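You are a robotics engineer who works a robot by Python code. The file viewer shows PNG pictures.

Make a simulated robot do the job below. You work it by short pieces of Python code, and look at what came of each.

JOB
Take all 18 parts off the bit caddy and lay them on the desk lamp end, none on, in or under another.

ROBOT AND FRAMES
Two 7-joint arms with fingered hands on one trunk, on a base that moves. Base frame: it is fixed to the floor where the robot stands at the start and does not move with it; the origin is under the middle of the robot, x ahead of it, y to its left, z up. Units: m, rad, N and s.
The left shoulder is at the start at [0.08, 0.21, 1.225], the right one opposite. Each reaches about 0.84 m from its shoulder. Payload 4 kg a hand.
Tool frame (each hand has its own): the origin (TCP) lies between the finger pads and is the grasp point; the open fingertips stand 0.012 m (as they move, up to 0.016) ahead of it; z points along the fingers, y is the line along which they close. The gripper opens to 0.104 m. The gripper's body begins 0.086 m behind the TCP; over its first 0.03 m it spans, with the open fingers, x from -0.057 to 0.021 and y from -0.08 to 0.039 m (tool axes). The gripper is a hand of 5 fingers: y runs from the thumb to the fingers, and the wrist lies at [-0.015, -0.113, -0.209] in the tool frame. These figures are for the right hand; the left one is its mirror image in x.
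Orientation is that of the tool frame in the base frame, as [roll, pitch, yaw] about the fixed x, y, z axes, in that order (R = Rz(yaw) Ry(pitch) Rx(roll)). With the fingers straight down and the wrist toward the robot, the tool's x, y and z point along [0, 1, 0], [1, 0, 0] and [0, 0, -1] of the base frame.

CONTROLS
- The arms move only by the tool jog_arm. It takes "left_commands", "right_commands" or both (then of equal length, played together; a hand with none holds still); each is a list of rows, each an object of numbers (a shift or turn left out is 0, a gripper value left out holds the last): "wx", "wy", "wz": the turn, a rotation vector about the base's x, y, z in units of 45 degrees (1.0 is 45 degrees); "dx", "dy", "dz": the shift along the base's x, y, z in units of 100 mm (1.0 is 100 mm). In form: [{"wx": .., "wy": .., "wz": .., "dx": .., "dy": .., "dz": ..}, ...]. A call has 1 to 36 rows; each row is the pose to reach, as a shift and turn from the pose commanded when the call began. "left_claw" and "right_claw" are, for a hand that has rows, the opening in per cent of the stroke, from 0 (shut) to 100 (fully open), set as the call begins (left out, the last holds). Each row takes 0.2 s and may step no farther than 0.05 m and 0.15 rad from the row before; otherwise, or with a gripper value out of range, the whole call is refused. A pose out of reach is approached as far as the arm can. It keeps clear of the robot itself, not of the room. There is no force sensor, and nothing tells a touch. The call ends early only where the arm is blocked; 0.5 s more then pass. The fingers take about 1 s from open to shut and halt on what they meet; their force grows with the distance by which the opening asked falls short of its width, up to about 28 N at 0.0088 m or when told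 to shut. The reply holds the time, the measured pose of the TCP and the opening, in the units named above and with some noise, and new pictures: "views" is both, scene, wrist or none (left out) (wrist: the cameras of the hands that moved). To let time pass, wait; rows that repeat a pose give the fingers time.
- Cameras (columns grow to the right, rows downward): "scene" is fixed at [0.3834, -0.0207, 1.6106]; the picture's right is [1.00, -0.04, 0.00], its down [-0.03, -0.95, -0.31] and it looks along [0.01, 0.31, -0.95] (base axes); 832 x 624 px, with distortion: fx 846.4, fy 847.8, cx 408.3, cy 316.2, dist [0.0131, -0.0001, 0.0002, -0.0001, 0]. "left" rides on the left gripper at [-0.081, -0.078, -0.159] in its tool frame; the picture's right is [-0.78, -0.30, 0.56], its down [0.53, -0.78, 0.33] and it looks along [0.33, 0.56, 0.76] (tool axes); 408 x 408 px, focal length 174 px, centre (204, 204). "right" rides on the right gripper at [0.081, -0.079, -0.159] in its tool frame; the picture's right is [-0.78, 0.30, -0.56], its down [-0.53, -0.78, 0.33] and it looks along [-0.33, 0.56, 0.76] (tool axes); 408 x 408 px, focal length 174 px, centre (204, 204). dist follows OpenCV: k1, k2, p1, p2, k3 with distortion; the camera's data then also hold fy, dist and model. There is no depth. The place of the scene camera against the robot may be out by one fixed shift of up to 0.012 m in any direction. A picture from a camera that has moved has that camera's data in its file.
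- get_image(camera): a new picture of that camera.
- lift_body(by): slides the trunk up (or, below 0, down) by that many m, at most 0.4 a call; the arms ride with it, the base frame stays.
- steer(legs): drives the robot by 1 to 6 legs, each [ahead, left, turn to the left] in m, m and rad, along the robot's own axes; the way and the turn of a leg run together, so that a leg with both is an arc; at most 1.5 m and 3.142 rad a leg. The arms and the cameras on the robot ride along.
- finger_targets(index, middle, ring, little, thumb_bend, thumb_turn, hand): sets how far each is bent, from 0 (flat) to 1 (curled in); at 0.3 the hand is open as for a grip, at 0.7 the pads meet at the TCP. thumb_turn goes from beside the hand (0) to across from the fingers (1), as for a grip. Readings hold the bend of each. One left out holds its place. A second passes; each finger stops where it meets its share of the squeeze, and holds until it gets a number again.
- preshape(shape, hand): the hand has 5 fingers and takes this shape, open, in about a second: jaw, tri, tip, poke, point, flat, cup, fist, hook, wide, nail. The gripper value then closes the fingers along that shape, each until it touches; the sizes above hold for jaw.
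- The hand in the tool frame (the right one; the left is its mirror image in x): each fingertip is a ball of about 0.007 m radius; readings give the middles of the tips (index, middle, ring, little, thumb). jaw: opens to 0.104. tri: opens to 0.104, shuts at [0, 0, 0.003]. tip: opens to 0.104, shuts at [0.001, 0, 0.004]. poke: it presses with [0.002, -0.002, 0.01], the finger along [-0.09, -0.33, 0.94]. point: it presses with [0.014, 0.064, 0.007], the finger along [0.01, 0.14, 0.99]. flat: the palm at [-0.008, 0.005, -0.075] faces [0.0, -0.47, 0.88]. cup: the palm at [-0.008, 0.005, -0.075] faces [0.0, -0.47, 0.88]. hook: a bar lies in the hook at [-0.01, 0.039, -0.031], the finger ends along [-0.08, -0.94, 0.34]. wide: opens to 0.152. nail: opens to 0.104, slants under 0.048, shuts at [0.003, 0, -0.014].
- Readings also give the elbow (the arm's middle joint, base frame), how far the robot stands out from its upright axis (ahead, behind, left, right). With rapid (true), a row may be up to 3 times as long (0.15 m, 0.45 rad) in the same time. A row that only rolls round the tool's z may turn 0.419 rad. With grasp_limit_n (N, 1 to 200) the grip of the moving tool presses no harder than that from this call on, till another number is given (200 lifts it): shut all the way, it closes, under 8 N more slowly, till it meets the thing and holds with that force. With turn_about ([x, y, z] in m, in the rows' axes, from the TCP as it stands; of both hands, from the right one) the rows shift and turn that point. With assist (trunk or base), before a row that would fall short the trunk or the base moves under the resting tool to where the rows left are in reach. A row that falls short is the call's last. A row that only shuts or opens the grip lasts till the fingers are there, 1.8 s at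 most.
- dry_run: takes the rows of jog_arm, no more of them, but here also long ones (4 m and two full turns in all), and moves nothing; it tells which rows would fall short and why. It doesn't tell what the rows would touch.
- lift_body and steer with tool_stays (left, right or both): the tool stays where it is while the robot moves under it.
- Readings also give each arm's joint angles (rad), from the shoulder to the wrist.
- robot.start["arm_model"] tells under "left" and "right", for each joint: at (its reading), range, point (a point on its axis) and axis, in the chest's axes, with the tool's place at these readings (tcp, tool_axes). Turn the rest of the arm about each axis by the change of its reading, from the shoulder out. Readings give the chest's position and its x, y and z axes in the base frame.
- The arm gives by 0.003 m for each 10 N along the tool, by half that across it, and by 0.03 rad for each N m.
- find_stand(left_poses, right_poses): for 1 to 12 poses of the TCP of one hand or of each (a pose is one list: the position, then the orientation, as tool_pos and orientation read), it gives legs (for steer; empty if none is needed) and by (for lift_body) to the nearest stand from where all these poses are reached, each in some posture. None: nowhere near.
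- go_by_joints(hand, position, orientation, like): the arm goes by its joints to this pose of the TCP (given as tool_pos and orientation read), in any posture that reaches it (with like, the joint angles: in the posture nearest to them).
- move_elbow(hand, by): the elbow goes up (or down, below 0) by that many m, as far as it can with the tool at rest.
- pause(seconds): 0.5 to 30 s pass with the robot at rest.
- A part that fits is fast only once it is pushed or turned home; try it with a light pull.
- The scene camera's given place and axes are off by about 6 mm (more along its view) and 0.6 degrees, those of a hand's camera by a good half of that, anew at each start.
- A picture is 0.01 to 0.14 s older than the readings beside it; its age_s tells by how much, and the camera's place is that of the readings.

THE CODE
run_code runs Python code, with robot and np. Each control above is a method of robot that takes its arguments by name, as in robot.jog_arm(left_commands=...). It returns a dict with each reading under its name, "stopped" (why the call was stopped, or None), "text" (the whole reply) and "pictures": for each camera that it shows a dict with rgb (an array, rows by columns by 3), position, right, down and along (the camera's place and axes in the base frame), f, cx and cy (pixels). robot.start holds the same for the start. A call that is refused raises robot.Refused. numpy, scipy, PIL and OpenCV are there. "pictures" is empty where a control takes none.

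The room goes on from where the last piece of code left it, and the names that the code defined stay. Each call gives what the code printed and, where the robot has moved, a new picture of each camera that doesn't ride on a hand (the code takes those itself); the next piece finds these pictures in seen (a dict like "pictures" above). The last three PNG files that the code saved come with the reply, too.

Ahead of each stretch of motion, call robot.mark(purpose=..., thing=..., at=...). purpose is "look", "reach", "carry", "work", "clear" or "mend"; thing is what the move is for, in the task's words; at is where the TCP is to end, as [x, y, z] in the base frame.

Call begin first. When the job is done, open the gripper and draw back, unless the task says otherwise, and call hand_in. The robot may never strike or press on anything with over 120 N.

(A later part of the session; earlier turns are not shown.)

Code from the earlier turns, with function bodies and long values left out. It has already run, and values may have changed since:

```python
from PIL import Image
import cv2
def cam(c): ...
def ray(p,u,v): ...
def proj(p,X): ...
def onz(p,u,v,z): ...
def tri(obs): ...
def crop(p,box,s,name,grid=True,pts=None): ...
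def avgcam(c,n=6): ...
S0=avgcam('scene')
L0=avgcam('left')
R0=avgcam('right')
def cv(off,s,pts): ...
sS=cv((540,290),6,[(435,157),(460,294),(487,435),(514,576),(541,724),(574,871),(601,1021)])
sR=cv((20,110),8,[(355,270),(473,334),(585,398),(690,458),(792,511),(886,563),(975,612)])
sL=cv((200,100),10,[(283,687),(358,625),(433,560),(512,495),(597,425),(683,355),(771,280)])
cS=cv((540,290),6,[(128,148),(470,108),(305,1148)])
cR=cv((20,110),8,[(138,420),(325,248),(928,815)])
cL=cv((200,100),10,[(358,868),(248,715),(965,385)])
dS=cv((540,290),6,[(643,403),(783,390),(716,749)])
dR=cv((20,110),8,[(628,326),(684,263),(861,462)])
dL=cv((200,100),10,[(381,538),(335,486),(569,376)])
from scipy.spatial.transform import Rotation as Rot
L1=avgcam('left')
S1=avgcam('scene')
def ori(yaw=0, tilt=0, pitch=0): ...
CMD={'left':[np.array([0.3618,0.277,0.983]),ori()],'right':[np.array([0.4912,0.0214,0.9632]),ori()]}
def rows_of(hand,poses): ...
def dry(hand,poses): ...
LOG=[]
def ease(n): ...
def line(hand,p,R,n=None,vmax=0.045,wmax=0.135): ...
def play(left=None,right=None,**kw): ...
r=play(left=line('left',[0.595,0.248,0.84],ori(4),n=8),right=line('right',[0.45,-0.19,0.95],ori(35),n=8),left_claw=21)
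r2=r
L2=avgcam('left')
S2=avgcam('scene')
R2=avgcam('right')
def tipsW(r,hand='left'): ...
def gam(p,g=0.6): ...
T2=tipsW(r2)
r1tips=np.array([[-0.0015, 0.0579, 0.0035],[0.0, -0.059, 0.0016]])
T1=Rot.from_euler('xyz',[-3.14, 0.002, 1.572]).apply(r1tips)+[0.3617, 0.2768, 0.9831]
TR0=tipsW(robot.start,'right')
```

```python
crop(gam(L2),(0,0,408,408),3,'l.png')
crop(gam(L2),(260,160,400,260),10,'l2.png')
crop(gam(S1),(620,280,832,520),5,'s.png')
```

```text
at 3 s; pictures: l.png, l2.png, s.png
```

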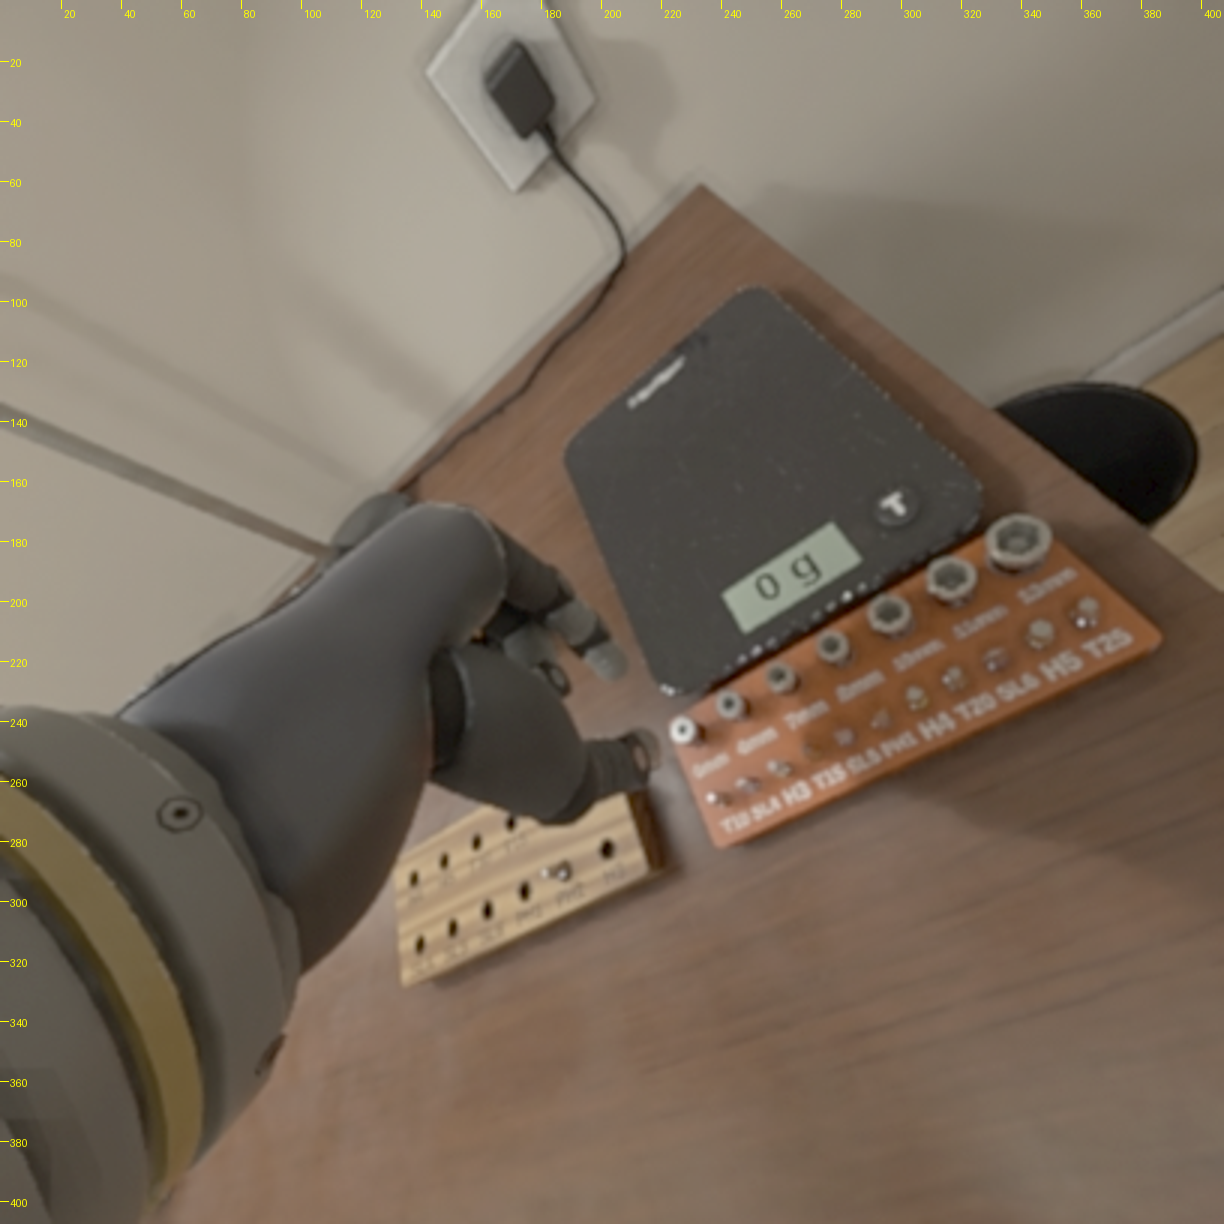

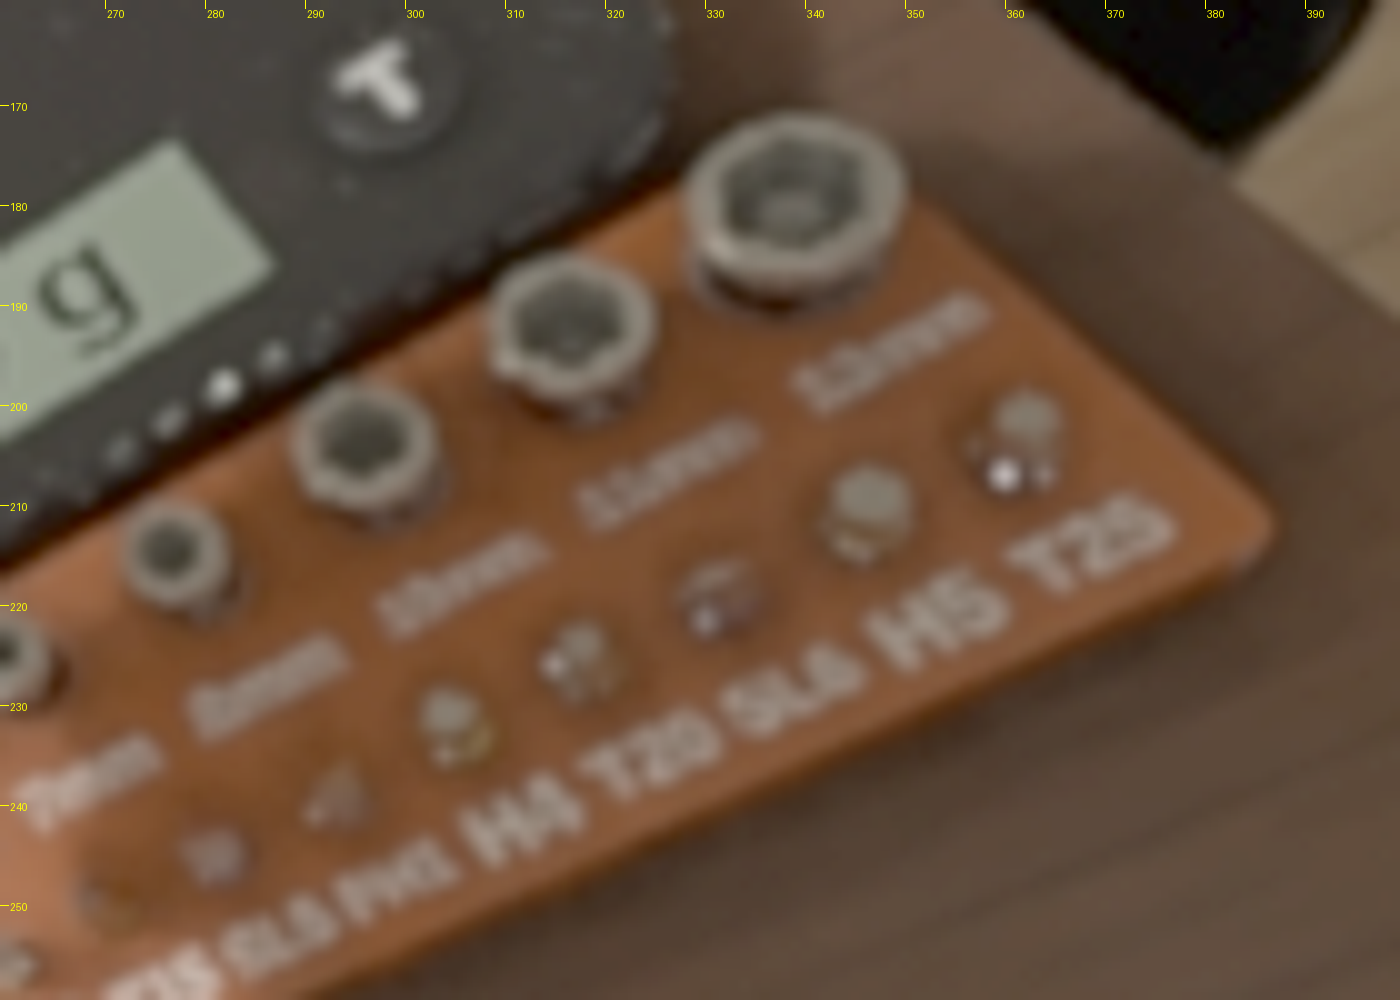

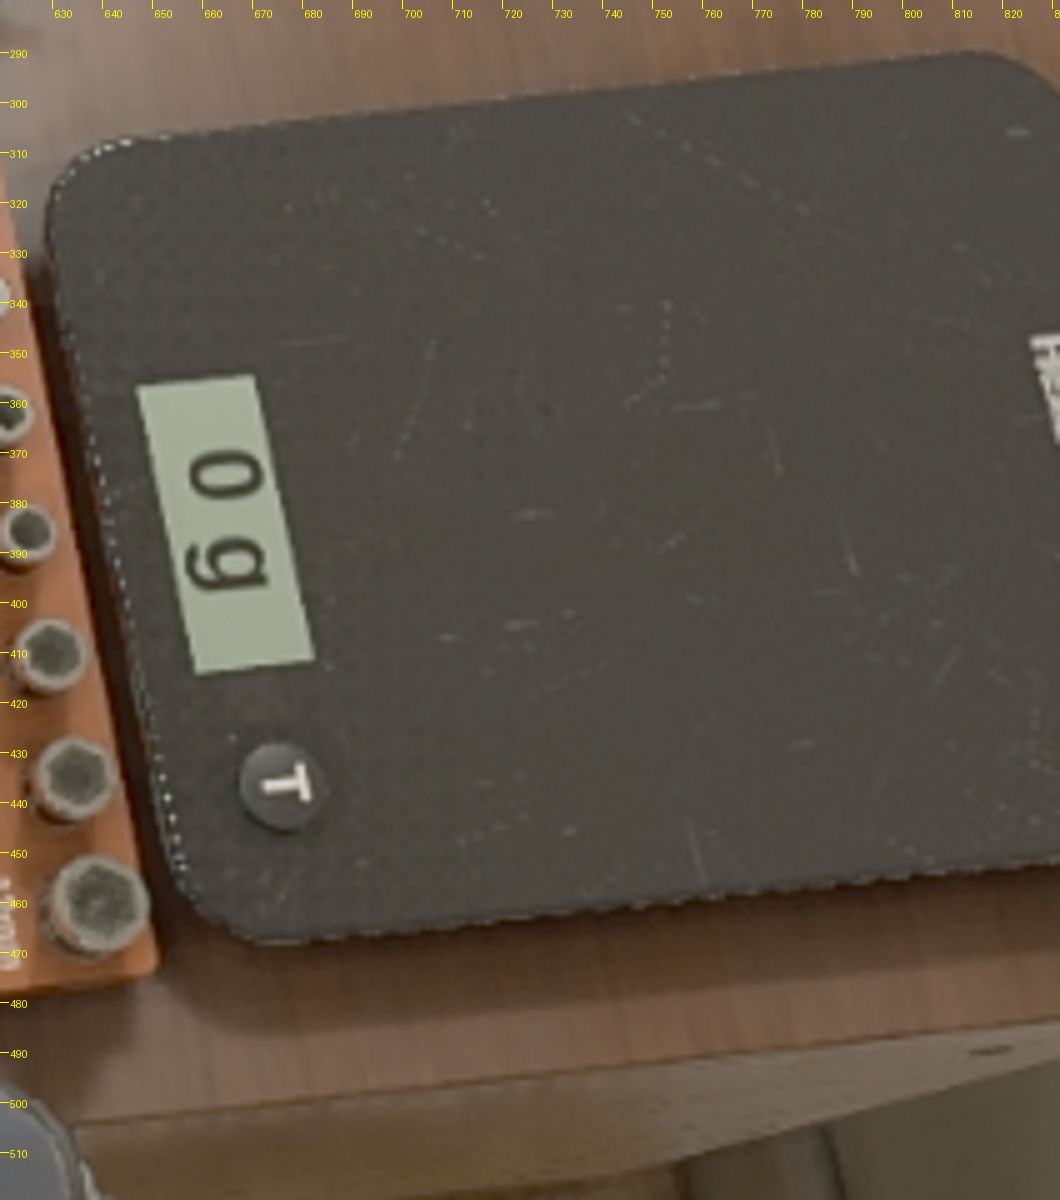

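```python
from scipy.optimize import least_squares
VIEWS={'S':('scene',S0),'L0':('left',L0),'L2':('left',L2),'R0':('right',R0),'R2':('right',R2)}
OBS=[]
def blob(p,u,v,rad=4,dark=True):
    g=p['rgb'].astype(float).mean(2)
    for it in range(4):
        yy,xx=np.mgrid[int(round(v))-rad-2:int(round(v))+rad+3,int(round(u))-rad-2:int(round(u))+rad+3]
        ok=(yy>=0)&(xx>=0)&(yy<g.shape[0])&(xx<g.shape[1])&((xx-u)**2+(yy-v)**2<=(rad+.5)**2)
        a=g[yy[ok],xx[ok]]
        if not dark:a=-a
        thr=a.min()+0.55*(np.percentile(a,85)-a.min());w=np.clip(thr-a,0,None)
        u,v=(w*xx[ok]).sum()/w.sum(),(w*yy[ok]).sum()/w.sum()
    return u,v
def add(view,off,s,d,sig=0.4,ref=0):
    for k,xy in d.items():
        u,v=cv(off,s,[xy])[0]
        if ref:
            u2,v2=blob(VIEWS[view][1],u,v,ref)
            if np.hypot(u2-u,v2-v)<1:u,v=u2,v2
        OBS.append((view,k,u,v,sig))
for i in range(7):
    OBS.append(('S','s%d'%i,*sS[i],0.3));OBS.append(('R0','s%d'%i,*sR[i],0.3));OBS.append(('L0','s%d'%i,*sL[i],0.6))
add('L2',(170,195),12,dict(s0=(689,579),s1=(875,474),s2=(1077,362),d0=(942,198),d1=(845,40),t0=(804,852)),0.3)
add('L2',(260,160),10,dict(s3=(172,552),s4=(363,441),s5=(571,324),s6=(794,195),d2=(276,265),d3=(176,138),t10=(1027,417),t9=(869,496),t7=(581,642),t6=(447,711)),0.3)
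add('R2',(80,10),10,dict(s0=(447,579),s1=(499,664),s4=(654,918),s5=(704,1006),s6=(757,1092),d0=(630,770),d1=(713,773),d2=(752,970),d3=(826,967),t0=(323,564),c0=(217,566),c2=(587,1195),k0=(640,398),k1=(800,433)),0.5)
for i in range(3):
    OBS.append(('S','d%d'%i,*dS[i],0.3));OBS.append(('R0','d%d'%i,*dR[i],0.3));OBS.append(('L0','d%d'%i,*dL[i],0.4))
for i in (0,2):
    OBS.append(('S','c%d'%i,*cS[i],0.8));OBS.append(('R0','c%d'%i,*cR[i],0.6));OBS.append(('L0','c%d'%i,*cL[i],0.7))
add('L2',(170,195),12,dict(c0=(826,1066)),0.7);add('L2',(260,160),10,dict(c2=(1292,528)),0.9)
add('S',(620,280),5,dict(d3=(315,660)),0.3);add('R0',(20,110),8,dict(d3=(902,400),t0=(253,368),t2=(405,441),t3=(479,480)),0.3);add('L0',(200,100),10,dict(d3=(517,326)))
add('S',(540,290),6,dict(t0=(252,177),t2=(282,343),t3=(297,425),t6=(342,684),t7=(358,772),t9=(391,952),t10=(408,1043)),0.3)
add('S',(520,100),6,dict(hSL4=(189,305),hSL5=(214,437),hSL6=(238,572),hPH1=(263,710),hH3=(314,992),hH4=(379,285),hH5=(405,417),hT10=(431,552),hT15=(458,689),hT20=(485,829),hT25=(513,971)),0.3)
add('L2',(0,0),3,dict(hH3=(607,848),hPH1=(524,890),hSL6=(487,910),hSL5=(453,928),hSL4=(420,945),hT10=(476,842),hH5=(444,861),hH4=(414,879)),0.3,4)
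add('L0',(165,145),8,dict(hT25=(371,311),hT20=(310,358),hH3=(409,380),hPH1=(288,475),hSL6=(230,522),hSL5=(174,567)),0.3,2)
add('L0',(150,160),7,dict(hSL4=(211,430),hH4=(190,366),hH5=(233,326)),0.3,2)
add('R0',(0,20),5,dict(hT25=(130,512),hT20=(31,459),hH3=(43,575)),0.3,5)
add('R2',(80,10),10,dict(hH3=(190,385),hT25=(334,410),hT20=(280,319),hT15=(224,227),hT10=(168,136),hH5=(112,45),hPH1=(73,190),hSL6=(17,97)),0.3,3)
add('R0',(0,20),5,dict(dc=(988,452),w0=(985,30),w1=(1104,157),w2=(1022,292),w3=(908,186),k0=(288,340),k1=(373,279),kb=(289,393)),0.6)
add('L0',(0,0),3,dict(dc=(676,228),w0=(510,173),w1=(565,107),w2=(609,181),w3=(561,238)),0.7)
add('L2',(0,0),3,dict(dc=(701,183),w0=(425,72),w2=(597,99),w3=(515,192)),0.7)
add('R2',(0,0),3,dict(dc=(713,375),w0=(773,182),w1=(810,241),w2=(757,298),w3=(720,245)),0.7)
add('S',(520,100),6,dict(k0=(1040,840),k1=(1345,803),kb=(995,903)),0.6);add('L0',(165,145),8,dict(k1=(200,72)),0.6)
add('R2',(80,10),10,dict(kb=(620,490)),0.8)
add('R0',(0,0),2.5,dict(dn=(186,918)),0.7);OBS.append(('S','dn',347,536,1.0))
# known points: (view, world point, u, v, sigma, view whose hand carries it)
KN=[('L2',T2[0],202.8,220.5,0.5,'L2'),('L2',T2[4],212.7,249.5,0.6,'L2'),('L0',T1[0],193.5,194.1,0.6,'L0'),('L0',T1[1],227,290.5,1.0,'L0'),
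    ('S',T2[0],641.8,300.0,0.6,'L2'),('S',T2[4],605.3,302.7,0.8,'L2'),('S',T1[0],447.8,216.4,1.0,'L0'),('S',T1[1],304.8,220.5,1.0,'L0'),
    ('R2',T2[0],137.7,47.3,0.6,'L2'),('R2',T2[4],122.3,43.7,0.6,'L2'),
    ('R0',TR0[0],211.2,194.0,0.6,'R0'),('R0',TR0[1],220.7,201.0,0.6,'R0'),('R0',TR0[2],231.7,206.7,0.6,'R0'),('R0',TR0[4],181.5,293,1.5,'R0'),('L0',TR0[0],318.8,23.5,1.0,'R0')]
def corr(p,e,dv=None):
    M=np.stack([p['right'],p['down'],p['along']],1)
    U,_,Vt=np.linalg.svd(M);M=U@Vt
    q=dict(p);pos=p['position']+M@e[:3];M2=M@Rot.from_rotvec(e[3:6]).as_matrix()
    if dv is not None:
        pos=pos+dv[:3];M2=Rot.from_rotvec(dv[3:]).as_matrix()@M2
    q['position']=pos;q['right'],q['down'],q['along']=M2.T
    return q
def bundle(verbose=True):
    global CAL,PT,DV
    names=sorted({o[1] for o in OBS});vs=list(VIEWS)
    X0=[]
    for n in names:
        ob=[(VIEWS[o[0]][1],o[2],o[3]) for o in OBS if o[1]==n]
        X0.append(tri(ob)[0] if len(ob)>1 else onz(*ob[0],0.785))
    X0=np.array(X0);ci={'scene':0,'left':1,'right':2}
    groups=[[n for n in names if n[0]==c and n not in('dc','dn')] for c in 'shdtc']+[['dc','dn','kb']]
    gs=[3e-4,2e-4,2e-4,3e-4,3e-4,5e-4]
    def unpack(x): return x[:18].reshape(3,6),x[18:18+6*len(vs)].reshape(-1,6),x[18+6*len(vs):].reshape(-1,3)
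    def res(x,det=False):
        E,D,X=unpack(x);out=[];dd=[]
        C={v:corr(VIEWS[v][1],E[ci[VIEWS[v][0]]],D[i]) for i,v in enumerate(vs)}
        for v in vs:
            ob=[o for o in OBS if o[0]==v]
            if not ob: continue
            e=np.atleast_2d(proj(C[v],X[[names.index(o[1]) for o in ob]]))-np.array([o[2:4] for o in ob])
            out.append((e/np.array([o[4] for o in ob])[:,None]).ravel());dd+=[(v,o[1],ee) for o,ee in zip(ob,e)]
        for v,P,u,w,s,hv in KN:
            d=D[vs.index(hv)];c=VIEWS[hv][1]['position'];P2=c+d[:3]+Rot.from_rotvec(d[3:]).apply(P-c)
            e=proj(C[v],P2)-[u,w];out.append(e/s);dd.append((v,'tip',e))
        out.append(E[0]/np.array([.008,.008,.01,.008,.008,.008]));out.append((E[1:]/np.array([.003]*3+[.005]*3)).ravel())
        for i,v in enumerate(vs): out.append(D[i]/(np.array([.0004]*3+[.0012]*3) if VIEWS[v][0]!='scene' else 1e-5))
        for g,s in zip(groups,gs):
            z=X[[names.index(n) for n in g],2];out.append((z-z.mean())/s)
        return dd if det else np.concatenate(out)
    s=least_squares(res,np.concatenate([np.zeros(18+6*len(vs)),X0.ravel()]),x_scale=1e-3,loss='soft_l1',f_scale=2)
    E,D,X=unpack(s.x);CAL={c:E[i] for c,i in ci.items()};PT=dict(zip(names,X));DV=dict(zip(vs,D))
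    if verbose:
        print('cost',s.cost,len(s.fun));print(CAL);print(DV)
        cov=np.linalg.inv(s.jac.T@s.jac);sd=np.sqrt(np.diag(cov))[18+6*len(vs):].reshape(-1,3)
        for n,x,d in zip(names,X,sd):print(n,x,np.round(d*1000,1))
        print([(v,n,np.round(e,1).tolist()) for v,n,e in res(s.x,True) if np.hypot(*e)>0.9 or n=='tip'])
bundle()
```

```text
cost 42.332927683059225 410
{'scene': array([ 0.001 , -0.0021, -0.0051,  0.0042, -0.0111, -0.0023]), 'left': array([-0.0014,  0.004 , -0.0002, -0.0011,  0.0015,  0.0018]), 'right': array([-0.0005,  0.0013,  0.0012,  0.0069,  0.0008,  0.0002])}
{'S': array([0., 0., 0., 0., 0., 0.]), 'L0': array([-0.0001,  0.    ,  0.0001, -0.    ,  0.0002,  0.0003]), 'L2': array([ 0.0001, -0.0002, -0.    , -0.0002, -0.0004, -0.0003]), 'R0': array([ 0.    , -0.    , -0.0001, -0.0001, -0.0003, -0.0001]), 'R2': array([-0.0001,  0.0002,  0.    ,  0.0004,  0.0002,  0.0006])}
c0 [0.5459 0.2602 0.7653] [0.8 0.9 1.3]
c2 [0.5593 0.0849 0.7653] [0.8 0.7 1.3]
d0 [0.6292 0.2093 0.7696] [0.8 0.6 1.1]
d1 [0.654  0.2112 0.7697] [0.8 0.7 1.1]
d2 [0.6344 0.1484 0.7696] [0.8 0.6 1.1]
d3 [0.6587 0.1504 0.7697] [0.8 0.6 1.1]
dc [1.0012 0.0947 0.7548] [4.4 1.4 2.2]
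dn [0.3171 0.0398 0.7548] [1.  1.  2.2]
hH3 [0.562  0.3139 0.7683] [0.7 0.7 1.1]
hH4 [0.587  0.4557 0.7683] [0.9 1.1 1.1]
hH5 [0.5894 0.428  0.7684] [0.9 1.  1.1]
hPH1 [0.5579 0.3694 0.7684] [0.8 0.8 1.1]
hSL4 [0.5512 0.4528 0.7683] [0.9 1.1 1.1]
hSL5 [0.5534 0.4251 0.7683] [0.8 1.  1.1]
hSL6 [0.5557 0.3973 0.7683] [0.8 0.9 1.1]
hT10 [0.5915 0.4001 0.7683] [0.8 0.9 1.1]
hT15 [0.5936 0.3724 0.7684] [0.8 0.9 1.1]
hT20 [0.5958 0.3445 0.7684] [0.8 0.8 1.1]
hT25 [0.5979 0.3167 0.7683] [0.8 0.7 1.1]
k0 [0.6903 0.3329 0.7814] [1.3 1.4 2.1]
k1 [0.7455 0.3382 0.781 ] [1.5 1.4 2. ]
kb [0.6903 0.3326 0.7548] [1.3 1.4 2.2]
s0 [0.5958 0.2513 0.7805] [0.7 0.6 1. ]
s1 [0.5976 0.2264 0.7806] [0.7 0.6 1. ]
s2 [0.5993 0.2013 0.7806] [0.7 0.6 1. ]
s3 [0.6011 0.1767 0.7805] [0.7 0.5 1. ]
s4 [0.603  0.1516 0.7806] [0.7 0.5 1. ]
s5 [0.6052 0.1268 0.7805] [0.7 0.5 1. ]
s6 [0.607  0.1021 0.7806] [0.7 0.5 1. ]
t0 [0.5639 0.2489 0.78  ] [0.7 0.7 1.1]
t10 [0.5754 0.0996 0.78  ] [0.7 0.5 1.1]
t2 [0.5664 0.2192 0.78  ] [0.7 0.6 1.1]
t3 [0.5675 0.2044 0.78  ] [0.7 0.6 1.1]
t6 [0.5708 0.1594 0.78  ] [0.6 0.5 1.1]
t7 [0.572  0.1445 0.78  ] [0.7 0.5 1.1]
t9 [0.5743 0.1146 0.78  ] [0.7 0.5 1.1]
w0 [1.0159 0.2157 0.923 ] [5.3 1.6 1.7]
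w1 [1.0159 0.1335 0.9251] [6.1 1.6 2.2]
w2 [1.0171 0.1327 0.8423] [6.2 1.4 2.6]
w3 [1.009  0.2145 0.842 ] [6.2 1.7 2.6]
[('L2', 'tip', [-0.0, 0.2]), ('L2', 'tip', [0.0, 0.2]), ('L0', 'tip', [0.8, 0.3]), ('L0', 'tip', [-0.9, -1.0]), ('S', 'tip', [0.6, -0.5]), ('S', 'tip', [-0.5, 0.2]), ('S', 'tip', [-0.2, 1.7]), ('S', 'tip', [0.6, -0.5]), ('R2', 'tip', [-0.6, -0.1]), ('R2', 'tip', [-0.3, -0.5]), ('R0', 'tip', [-0.1, 0.4]), ('R0', 'tip', [-0.3, -0.3]), ('R0', 'tip', [0.2, 0.2]), ('R0', 'tip', [-0.1, -0.9]), ('L0', 'tip', [0.8, -1.1])]
at 3 s; pictures: none, as the robot has not moved
```

```python
def C(c,p): return corr(p,CAL[c])
Sc=C('scene',S0)
o=PT['s0'][:2];ax=(PT['s6'][:2]-PT['s0'][:2]);ax/=np.linalg.norm(ax);nx=np.array([-ax[1],ax[0]])
print('row dir',ax,'normal',nx,np.degrees(np.arctan2(nx[1],nx[0])))
def loc(P): d=np.array(P)[:2]-o;return np.round([d@nx*1000,d@ax*1000],1)
for uv in [(640,309),(631,318),(628.7,327),(632,345),(638.7,372),(644,396),(651.5,435),(656,454),(662,464)]:
    print('scale edge',loc(onz(Sc,*uv,0.7697)))
print('T',loc(onz(Sc,676,436,0.772)))
for n in PT:
    if n[0] in 'stc':print(n,loc(PT[n]))
for i,(a,b) in enumerate([(402,468),(426,493),(453,521),(480,548),(497,585),(527,621),(544,658)]):
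    v=sS[i][1];print(i,np.linalg.norm(onz(Sc,540+a/6,v,0.7805)-onz(Sc,540+b/6,v,0.7805)))
def toolpose(p):
    # left tool pose from the reported camera pose
    M=np.stack([p['right'],p['down'],p['along']],1);U,_,Vt=np.linalg.svd(M);M=U@Vt
    R=M@MC.T
    return p['position']-R@PC,Rot.from_matrix(R)
R_=Rot.from_euler('xyz',[-3.14,0.0015,1.572]).as_matrix();M=np.stack([L0['right'],L0['down'],L0['along']],1);U,_,Vt=np.linalg.svd(M)
MC=R_.T@U@Vt;PC=R_.T@(L0['position']-np.array([0.36175,0.27695,0.9829]));print(PC)
print(toolpose(L2)[0],toolpose(L2)[1].as_euler('xyz'))
print([cam('left')['position'] for i in range(4)])
```

```text
row dir [ 0.0747 -0.9972] normal [0.9972 0.0747] 4.282242962593607
scale edge [33.5 -7.4]
scale edge [22.3  1.4]
scale edge [18.1 10.9]
scale edge [17.8 30.6]
scale edge [19.2 59.8]
scale edge [19.7 85.1]
scale edge [ 19.5 125.2]
scale edge [ 20.2 144.4]
scale edge [ 24.2 154.7]
T [ 42.9 129.1]
c0 [-49.1 -12.6]
c2 [-48.9 163.2]
s0 [0. 0.]
s1 [-0.1 24.9]
s2 [-0.3 50.1]
s3 [-0.3 74.7]
s4 [-0.2 99.9]
s5 [  0.1 124.8]
s6 [  0.  149.6]
t0 [-32.   -0.1]
t10 [-31.7 149.7]
t2 [-31.7  29.8]
t3 [-31.7  44.6]
t6 [-31.8  89.7]
t7 [-31.8 104.7]
t9 [-31.7 134.7]
0 0.01136671768731599
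1 0.011434826957718053
2 0.011498278069032326
3 0.01139282745268024
4 0.014602905414837435
5 0.015450968075839911
6 0.018559732779837867
[-0.0828 -0.0782 -0.1575]
[0.5947 0.2473 0.8413] [-3.1359  0.0036  1.6419]
[array([0.5234, 0.1598, 0.9995]), array([0.5234, 0.1598, 0.9995]), array([0.5234, 0.1598, 0.9995]), array([0.5234, 0.1598, 0.9995])]
at 3 s; pictures: none, as the robot has not moved
```

```python
OFF=np.array([-0.0005,-0.0008,0.0015])  # measured minus commanded
YS=-26
def shots(tag=None):
    global Lc,Sc_,Rc,Lr,Sr,Rr
    Lr=avgcam('left',4);Sr=avgcam('scene',4);Rr=avgcam('right',4)
    Lc=C('left',Lr);Sc_=C('scene',Sr);Rc=C('right',Rr)
def show(r,extra=None,ls=10):
    shots();T=tipsW(r)[[0,4]];P=T if extra is None else np.vstack([T,extra])
    c=np.array(r['left_tool_pos'])
    ims=[]
    for q,hw,s in [(Lc,40,8),(Sc_,40,8),(Rc,25,13)]:
        u,v=proj(q,c).round().astype(int)
        crop(gam(q),(u-hw,v-hw,u+hw,v+hw),s,'t.png',pts=proj(q,P));ims.append(Image.open('t.png').copy().resize((640,640)))
    W=Image.new('RGB',(1920,640))
    for i,im in enumerate(ims):W.paste(im,(640*i,0))
    W.save('view.png')
g=np.array([*PT['s0'][:2],0.797])
robot.mark(purpose='reach',thing='5mm socket on the bit caddy',at=[*g[:2].tolist(),0.781])
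r=play(left=line('left',g-OFF,ori(YS)),left_claw=17);r3=r
show(r,[PT['s0'],PT['s1'],PT['t0']])
L3,S3,R3=Lr,Sr,Rr
crop(gam(Lc),(100,150,400,340),5,'l.png',pts=proj(Lc,[PT[n] for n in PT if n[0] in 'shdtc' and n not in ('dc','dn')]))
```

```text
t 5.2 stopped None pos [0.5954 0.2513 0.7944] err mm [-0.9 -0.8 -1.1] rot [ 0.003  0.    -0.004] w 0.0183 tips [0.0001, 0.0154, 0.0043] [-0.0002, -0.0167, 0.0025]
at 5 s; pictures: scene, t.png, view.png, l.png
```

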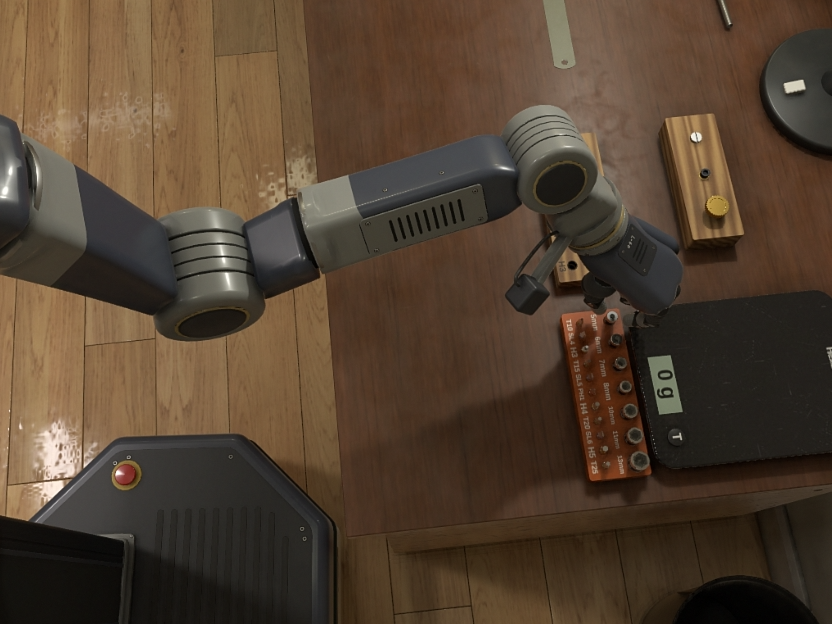

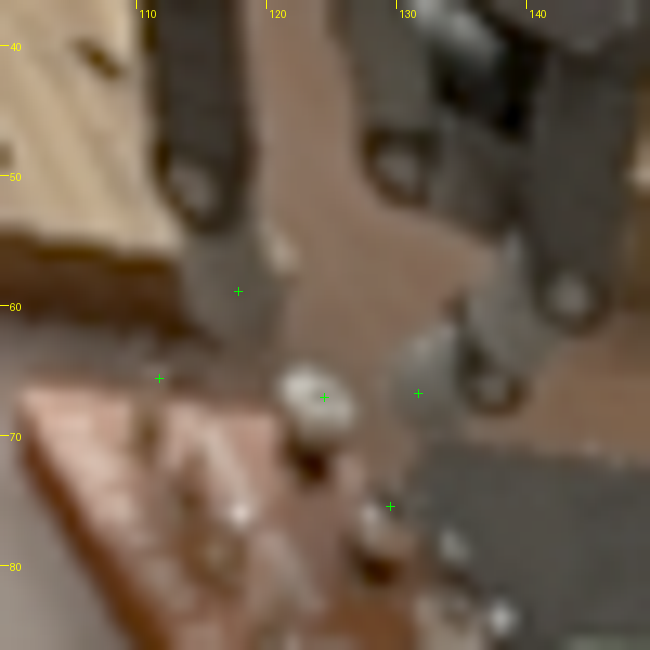

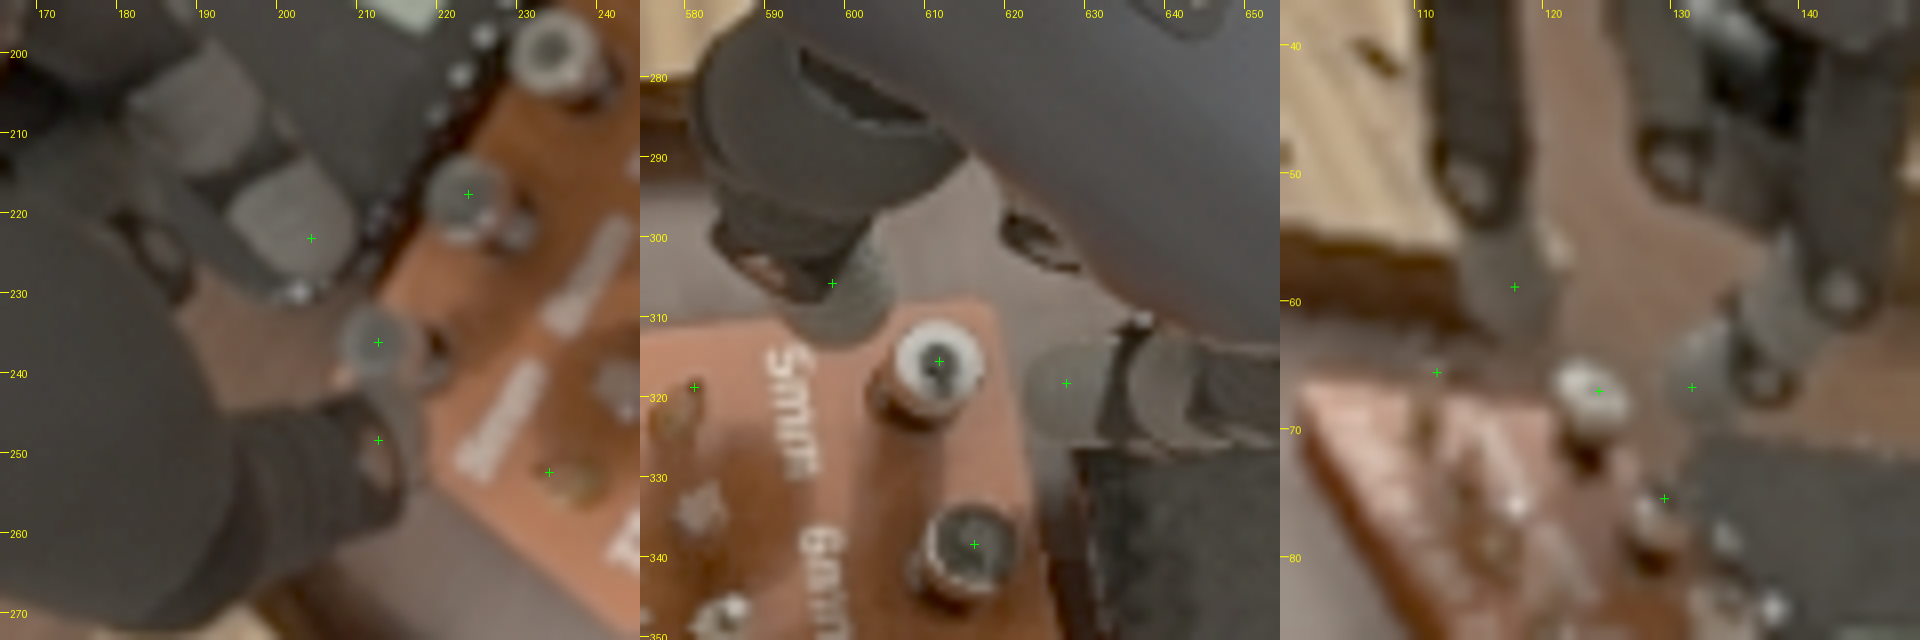

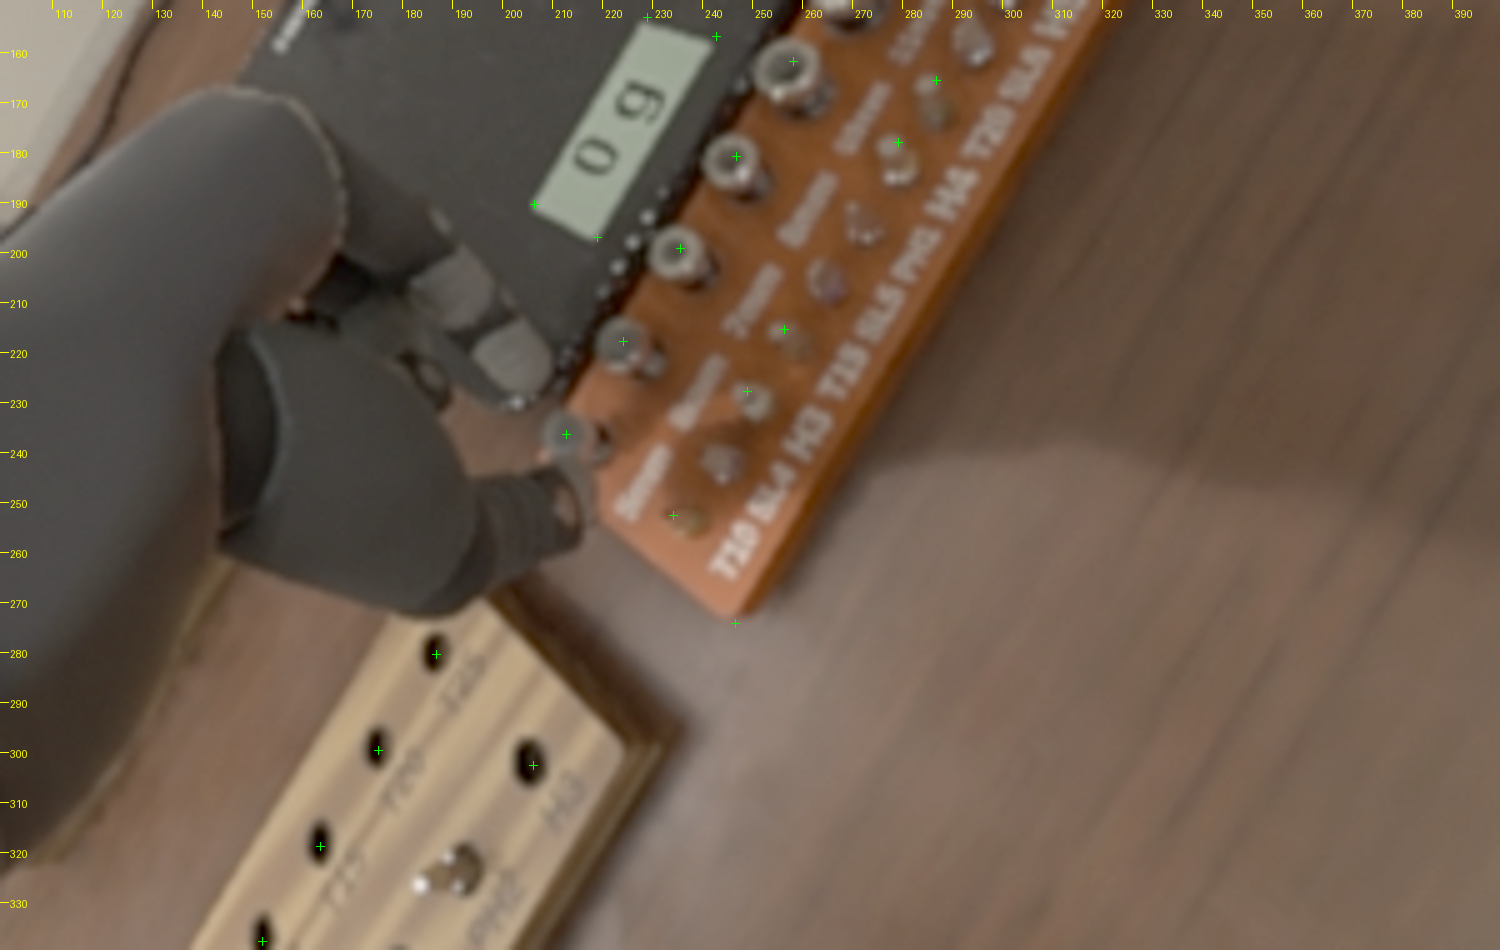

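```python
from scipy.ndimage import map_coordinates
def quad_refine(p,Q):
    g=p['rgb'].astype(float).mean(2);Ls=[];c=Q.mean(0)
    for i in range(4):
        a,b=Q[i],Q[(i+1)%4];t=(b-a)/np.linalg.norm(b-a);n=np.array([-t[1],t[0]])
        if n@((a+b)/2-c)<0:n=-n
        pts=[]
        for s in np.linspace(0.2,0.8,15):
            m=a+(b-a)*s;ss=np.arange(-2.6,2.61,0.1);P=m+ss[:,None]*n
            val=map_coordinates(g,[P[:,1],P[:,0]],order=3);gr=-np.gradient(val);w=np.clip(gr-0.4*gr.max(),0,None)
            pts.append(m+n*(w@ss)/w.sum())
        vx,vy,x0,y0=cv2.fitLine(np.array(pts,np.float32),cv2.DIST_HUBER,0.2,0.01,0.01).ravel();Ls.append(np.cross([x0,y0,1],[x0+vx,y0+vy,1]))
    out=[]
    for i in range(4):
        x=np.cross(Ls[i-1],Ls[i]);out.append(x[:2]/x[2])
    return np.array(out)
VIEWS['L3']=('left',L3)
add('L3',(100,150),5,dict(s2=(677,251),s3=(731,160),s4=(786,66),s1=(622,343),t7=(926,86),t6=(889,146)),0.4)
for n in [n for n in PT if n[0]=='h']:
    u,v=proj(C('left',L3),PT[n])
    if v<400:
        u2,v2=blob(L3,u,v,5);print(n,round(u2-u,2),round(v2-v,2));OBS.append(('L3',n,u2,v2,0.3))
OBS=[o for o in OBS if o[1] not in('d0','d1','d2','d3')]
dn=['d0','d1','d3','d2']
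for v,(c,p) in VIEWS.items():
    Q=proj(C(c,p),[PT[n] for n in dn]);Q2=quad_refine(p,quad_refine(p,Q));print(v,np.round(Q2-Q,2).tolist())
    for n,q in zip(dn,Q2):OBS.append((v,n,*q,0.25 if v!='R2' else 0.4))
T3=tipsW(r3)
KN+= [('S',T3[0],629.0,319.8,0.7,'L3'),('S',T3[4],598.6,306.3,0.7,'L3'),('L3',T3[0],203.8,222.6,0.6,'L3')]
bundle()
print(toolpose(L3)[0],r3['left_tool_pos'])
```

```text
hH3 -0.74 -0.41
hH4 0.21 -1.14
hH5 0.14 -0.93
hPH1 -0.35 -0.72
hSL5 -0.09 -1.33
hSL6 -0.19 -1.0
hT10 -0.05 -0.74
hT15 -0.16 -0.62
hT20 -0.37 -0.39
hT25 -0.48 -0.23
S [[0.75, 0.31], [-0.05, 0.81], [-0.3, -0.26], [-0.09, -0.37]]
L0 [[-0.05, 0.42], [-0.49, -0.25], [-0.12, -0.26], [0.78, 0.32]]
L2 [[-0.1, 0.32], [-0.45, -0.04], [-0.24, 0.23], [-0.04, 0.61]]
R0 [[-0.29, 0.06], [0.2, -0.03], [-0.15, -0.04], [-0.29, 0.3]]
R2 [[0.22, 0.26], [0.7, 0.25], [0.08, -0.2], [-0.38, 0.31]]
L3 [[-0.63, 0.9], [-0.78, 0.54], [-0.84, 1.04], [-0.75, 1.53]]
cost 66.20487717064401 462
{'scene': array([ 0.0009, -0.0018, -0.0057,  0.0047, -0.011 , -0.0027]), 'left': array([-0.0011,  0.0037, -0.0009, -0.0025,  0.0008,  0.0023]), 'right': array([-0.0003,  0.0013,  0.0014,  0.0071, -0.    ,  0.0005])}
{'S': array([0., 0., 0., 0., 0., 0.]), 'L0': array([ 0.    ,  0.0001,  0.0001,  0.0002, -0.    ,  0.0004]), 'L2': array([ 0.0006,  0.0004, -0.0007, -0.0001, -0.001 , -0.0004]), 'R0': array([ 0.    , -0.    , -0.0001,  0.    , -0.0003, -0.0001]), 'R2': array([-0.0001,  0.0001,  0.    ,  0.0002,  0.0002,  0.0005]), 'L3': array([-0.0006, -0.0006,  0.0006, -0.0001,  0.0004, -0.0003])}
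c0 [0.5461 0.2605 0.7649] [0.8 0.8 1.3]
c2 [0.5595 0.085  0.7648] [0.8 0.6 1.3]
d0 [0.6299 0.2097 0.7685] [0.7 0.5 0.9]
d1 [0.6549 0.2114 0.7687] [0.7 0.5 0.9]
d2 [0.6345 0.1489 0.7686] [0.7 0.5 0.9]
d3 [0.6592 0.1509 0.7688] [0.7 0.5 0.9]
dc [1.0018 0.095  0.7541] [4.3 1.4 2.2]
dn [0.3171 0.0398 0.7542] [1.  1.  2.2]
hH3 [0.5622 0.3143 0.7679] [0.6 0.6 1. ]
hH4 [0.5872 0.4564 0.7679] [0.8 1.  1. ]
hH5 [0.5896 0.4285 0.7679] [0.8 0.9 1. ]
hPH1 [0.558  0.3699 0.768 ] [0.7 0.7 1. ]
hSL4 [0.5513 0.4535 0.7679] [0.8 1.  1. ]
hSL5 [0.5536 0.4257 0.7679] [0.8 0.9 1. ]
hSL6 [0.5558 0.3979 0.7679] [0.7 0.8 1. ]
hT10 [0.5918 0.4006 0.7679] [0.8 0.8 1. ]
hT15 [0.5939 0.3728 0.7679] [0.8 0.8 1. ]
hT20 [0.5961 0.345  0.768 ] [0.7 0.7 1. ]
hT25 [0.5981 0.3172 0.7679] [0.7 0.6 1. ]
k0 [0.6907 0.3334 0.7809] [1.3 1.4 2.1]
k1 [0.746  0.3388 0.7804] [1.4 1.3 2. ]
kb [0.6907 0.3332 0.7542] [1.3 1.3 2.1]
s0 [0.5961 0.2516 0.7802] [0.6 0.6 0.9]
s1 [0.5977 0.2266 0.7802] [0.6 0.5 0.9]
s2 [0.5995 0.2015 0.7802] [0.6 0.5 0.9]
s3 [0.6013 0.1769 0.7802] [0.6 0.5 0.9]
s4 [0.6033 0.1518 0.7802] [0.6 0.5 0.9]
s5 [0.6055 0.1269 0.7801] [0.6 0.5 0.9]
s6 [0.6072 0.1022 0.7802] [0.7 0.5 0.9]
t0 [0.5641 0.2492 0.7797] [0.6 0.6 1. ]
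t10 [0.5756 0.0997 0.7797] [0.6 0.5 1. ]
t2 [0.5666 0.2195 0.7797] [0.6 0.6 1. ]
t3 [0.5677 0.2046 0.7797] [0.6 0.5 1. ]
t6 [0.5711 0.1596 0.7797] [0.6 0.5 1. ]
t7 [0.5723 0.1447 0.7797] [0.6 0.5 1. ]
t9 [0.5745 0.1147 0.7797] [0.6 0.5 1. ]
w0 [1.017  0.216  0.9225] [5.3 1.6 1.7]
w1 [1.0169 0.1337 0.9246] [6.  1.5 2.1]
w2 [1.0182 0.133  0.8416] [6.2 1.3 2.5]
w3 [1.0101 0.2149 0.8414] [6.2 1.7 2.6]
[('L2', 'tip', [-0.2, 0.2]), ('L2', 'tip', [-0.2, 0.0]), ('L0', 'tip', [0.7, 0.3]), ('L0', 'tip', [-1.2, -1.4]), ('S', 'tip', [0.8, -0.6]), ('S', 'tip', [-0.1, 0.1]), ('S', 'tip', [-0.1, 1.7]), ('S', 'tip', [0.9, -0.5]), ('R2', 'tip', [-0.5, -0.1]), ('R2', 'tip', [-0.2, -0.5]), ('R0', 'tip', [-0.2, 0.4]), ('R0', 'tip', [-0.3, -0.3]), ('R0', 'tip', [0.3, 0.1]), ('R0', 'tip', [-0.1, -0.8]), ('L0', 'tip', [0.5, -1.0]), ('S', 'tip', [-1.7, -0.7]), ('S', 'tip', [-0.6, 0.2]), ('L3', 'tip', [0.4, 0.7])]
[0.5974 0.2514 0.794 ] [0.5954, 0.2513, 0.7944]
at 5 s; pictures: none, as the robot has not moved
```

```python
def rel(p,r,h='left'):
    R=Rot.from_euler('xyz',r[h+'_orientation']).as_matrix();M=np.stack([p['right'],p['down'],p['along']],1)
    return R.T@(p['position']-np.array(r[h+'_tool_pos'])),(R.T@M).T.ravel()
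print(L0['position'],L1['position'])
for p,r_ in [(L0,robot.start),(L2,r2),(L3,r3)]:print(rel(p,r_))
for p,r_ in [(R0,robot.start),(R2,r2),(R3,r3)]:print(rel(p,r_,'right'))
print(r3['text'])
print({k:(v if k!='rgb' else 0) for k,v in cam('left').items()})
```

```text
[0.2839 0.1943 1.1406] [0.284  0.1941 1.1411]
(array([-0.0829, -0.0783, -0.1577]), array([-0.775 , -0.2975,  0.5575,  0.5373, -0.7748,  0.3332,  0.3329,  0.5578,  0.7604]))
(array([-0.0826, -0.0775, -0.1574]), array([-0.7765, -0.2959,  0.5563,  0.5345, -0.7767,  0.333 ,  0.3336,  0.556 ,  0.7613]))
(array([-0.0821, -0.0758, -0.1571]), array([-0.7768, -0.2935,  0.5571,  0.5328, -0.778 ,  0.3328,  0.3357,  0.5554,  0.7608]))
(array([ 0.0805, -0.0799, -0.159 ]), array([-0.7769,  0.2951, -0.5561, -0.534 , -0.7768,  0.3339, -0.3335,  0.5563,  0.7611]))
(array([ 0.0824, -0.0778, -0.1606]), array([-0.7747,  0.2968, -0.5584, -0.5365, -0.776 ,  0.3318, -0.3348,  0.5564,  0.7604]))
(array([ 0.0833, -0.079 , -0.1608]), array([-0.7741,  0.2962, -0.5594, -0.5365, -0.7759,  0.3318, -0.3359,  0.557 ,  0.7596]))
clock: 5.2
left_tool_pos: [0.5954, 0.2513, 0.7944]
left_orientation: [-3.14, -0.003, 1.113]
left_width: 0.0183
left_shape: tip
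left_bend: [0.63, 0.93, 0.95, 0.96, 0.64, 1.0]
left_fingertips: [[0.0001, 0.0154, 0.0043], [0.0086, -0.0042, -0.047], [0.0251, -0.0063, -0.0552], [0.0358, -0.0085, -0.0622], [-0.0002, -0.0167, 0.0025]]
left_joint angles: [0.23, 0.529, 0.017, 1.141, 0.424, -1.18, -0.77]
left_elbow: [0.2081, 0.2399, 0.9569]
right_tool_pos: [0.4487, -0.1906, 0.9483]
right_orientation: [-3.141, -0.002, 2.181]
right_width: 0.1038
right_shape: jaw
right_bend: [0.3, 0.3, 0.3, 0.3, 0.3, 0.97]
right_fingertips: [[0.0053, 0.0578, 0.0034], [-0.011, 0.0592, 0.0042], [-0.0284, 0.0588, 0.0], [-0.0427, 0.0576, -0.0193], [0.0001, -0.0593, 0.0021]]
right_joint angles: [0.159, 0.351, 0.049, 1.986, 0.456, -1.833, -0.585]
right_elbow: [0.1637, -0.2221, 0.937]
left joints allow a turn about the tool's z of: [1.047, -2.443]
trunk travel left (down, up): [-0.6, 0.24]
robot x, y, heading: [0.0032, -0.0008, -0.001]
stands out: [0.647, 0.27, 0.367, 0.315]
chest position: [0.0044, -0.0005, 1.226]
chest axes: [[1.0, 0.0, -0.0025], [0.0, 1.0, -0.0001], [0.0025, 0.0001, 1.0]]
{'position': array([0.4911, 0.2106, 0.9514]), 'right': array([-0.6067, -0.5652, -0.559 ]), 'down': array([-0.4625,  0.8229, -0.33  ]), 'along': array([ 0.6465,  0.0583, -0.7607]), 'f': 174.0, 'cx': 204.0, 'cy': 204.0, 'age_s': 0.028, 'rgb': 0}
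at 5 s; pictures: none, as the robot has not moved
```

```python
p=CMD['left'][0]+np.array([-0.0004,0.0005,-0.0148])
r=play(left=line('left',p,ori(YS),n=3))
show(r,[PT['s0']]);Image.open('view.png').save('v1.png')
r=play(left=[tuple(CMD['left'])],left_claw=0,grasp_limit_n=10)
show(r,[PT['s0']]);print(toolpose(Lr)[0])
import os;os.remove('t.png')
```

```text
t 6.2 stopped None pos [0.5949 0.249  0.7812] err mm [-1.  -3.6  0.5] rot [ 0.003  0.    -0.004] w 0.0183 tips [0.0001, 0.0154, 0.0043] [-0.0002, -0.0167, 0.0025]
t 7.5 stopped None pos [0.5948 0.2492 0.7812] err mm [-1.1 -3.4  0.5] rot [ 0.003  0.    -0.004] w 0.0061 tips [-0.0005, 0.0106, 0.0039] [0.0001, -0.0099, 0.0032]
[0.5967 0.2512 0.7802]
at 7 s; pictures: scene, v1.png, view.png
```

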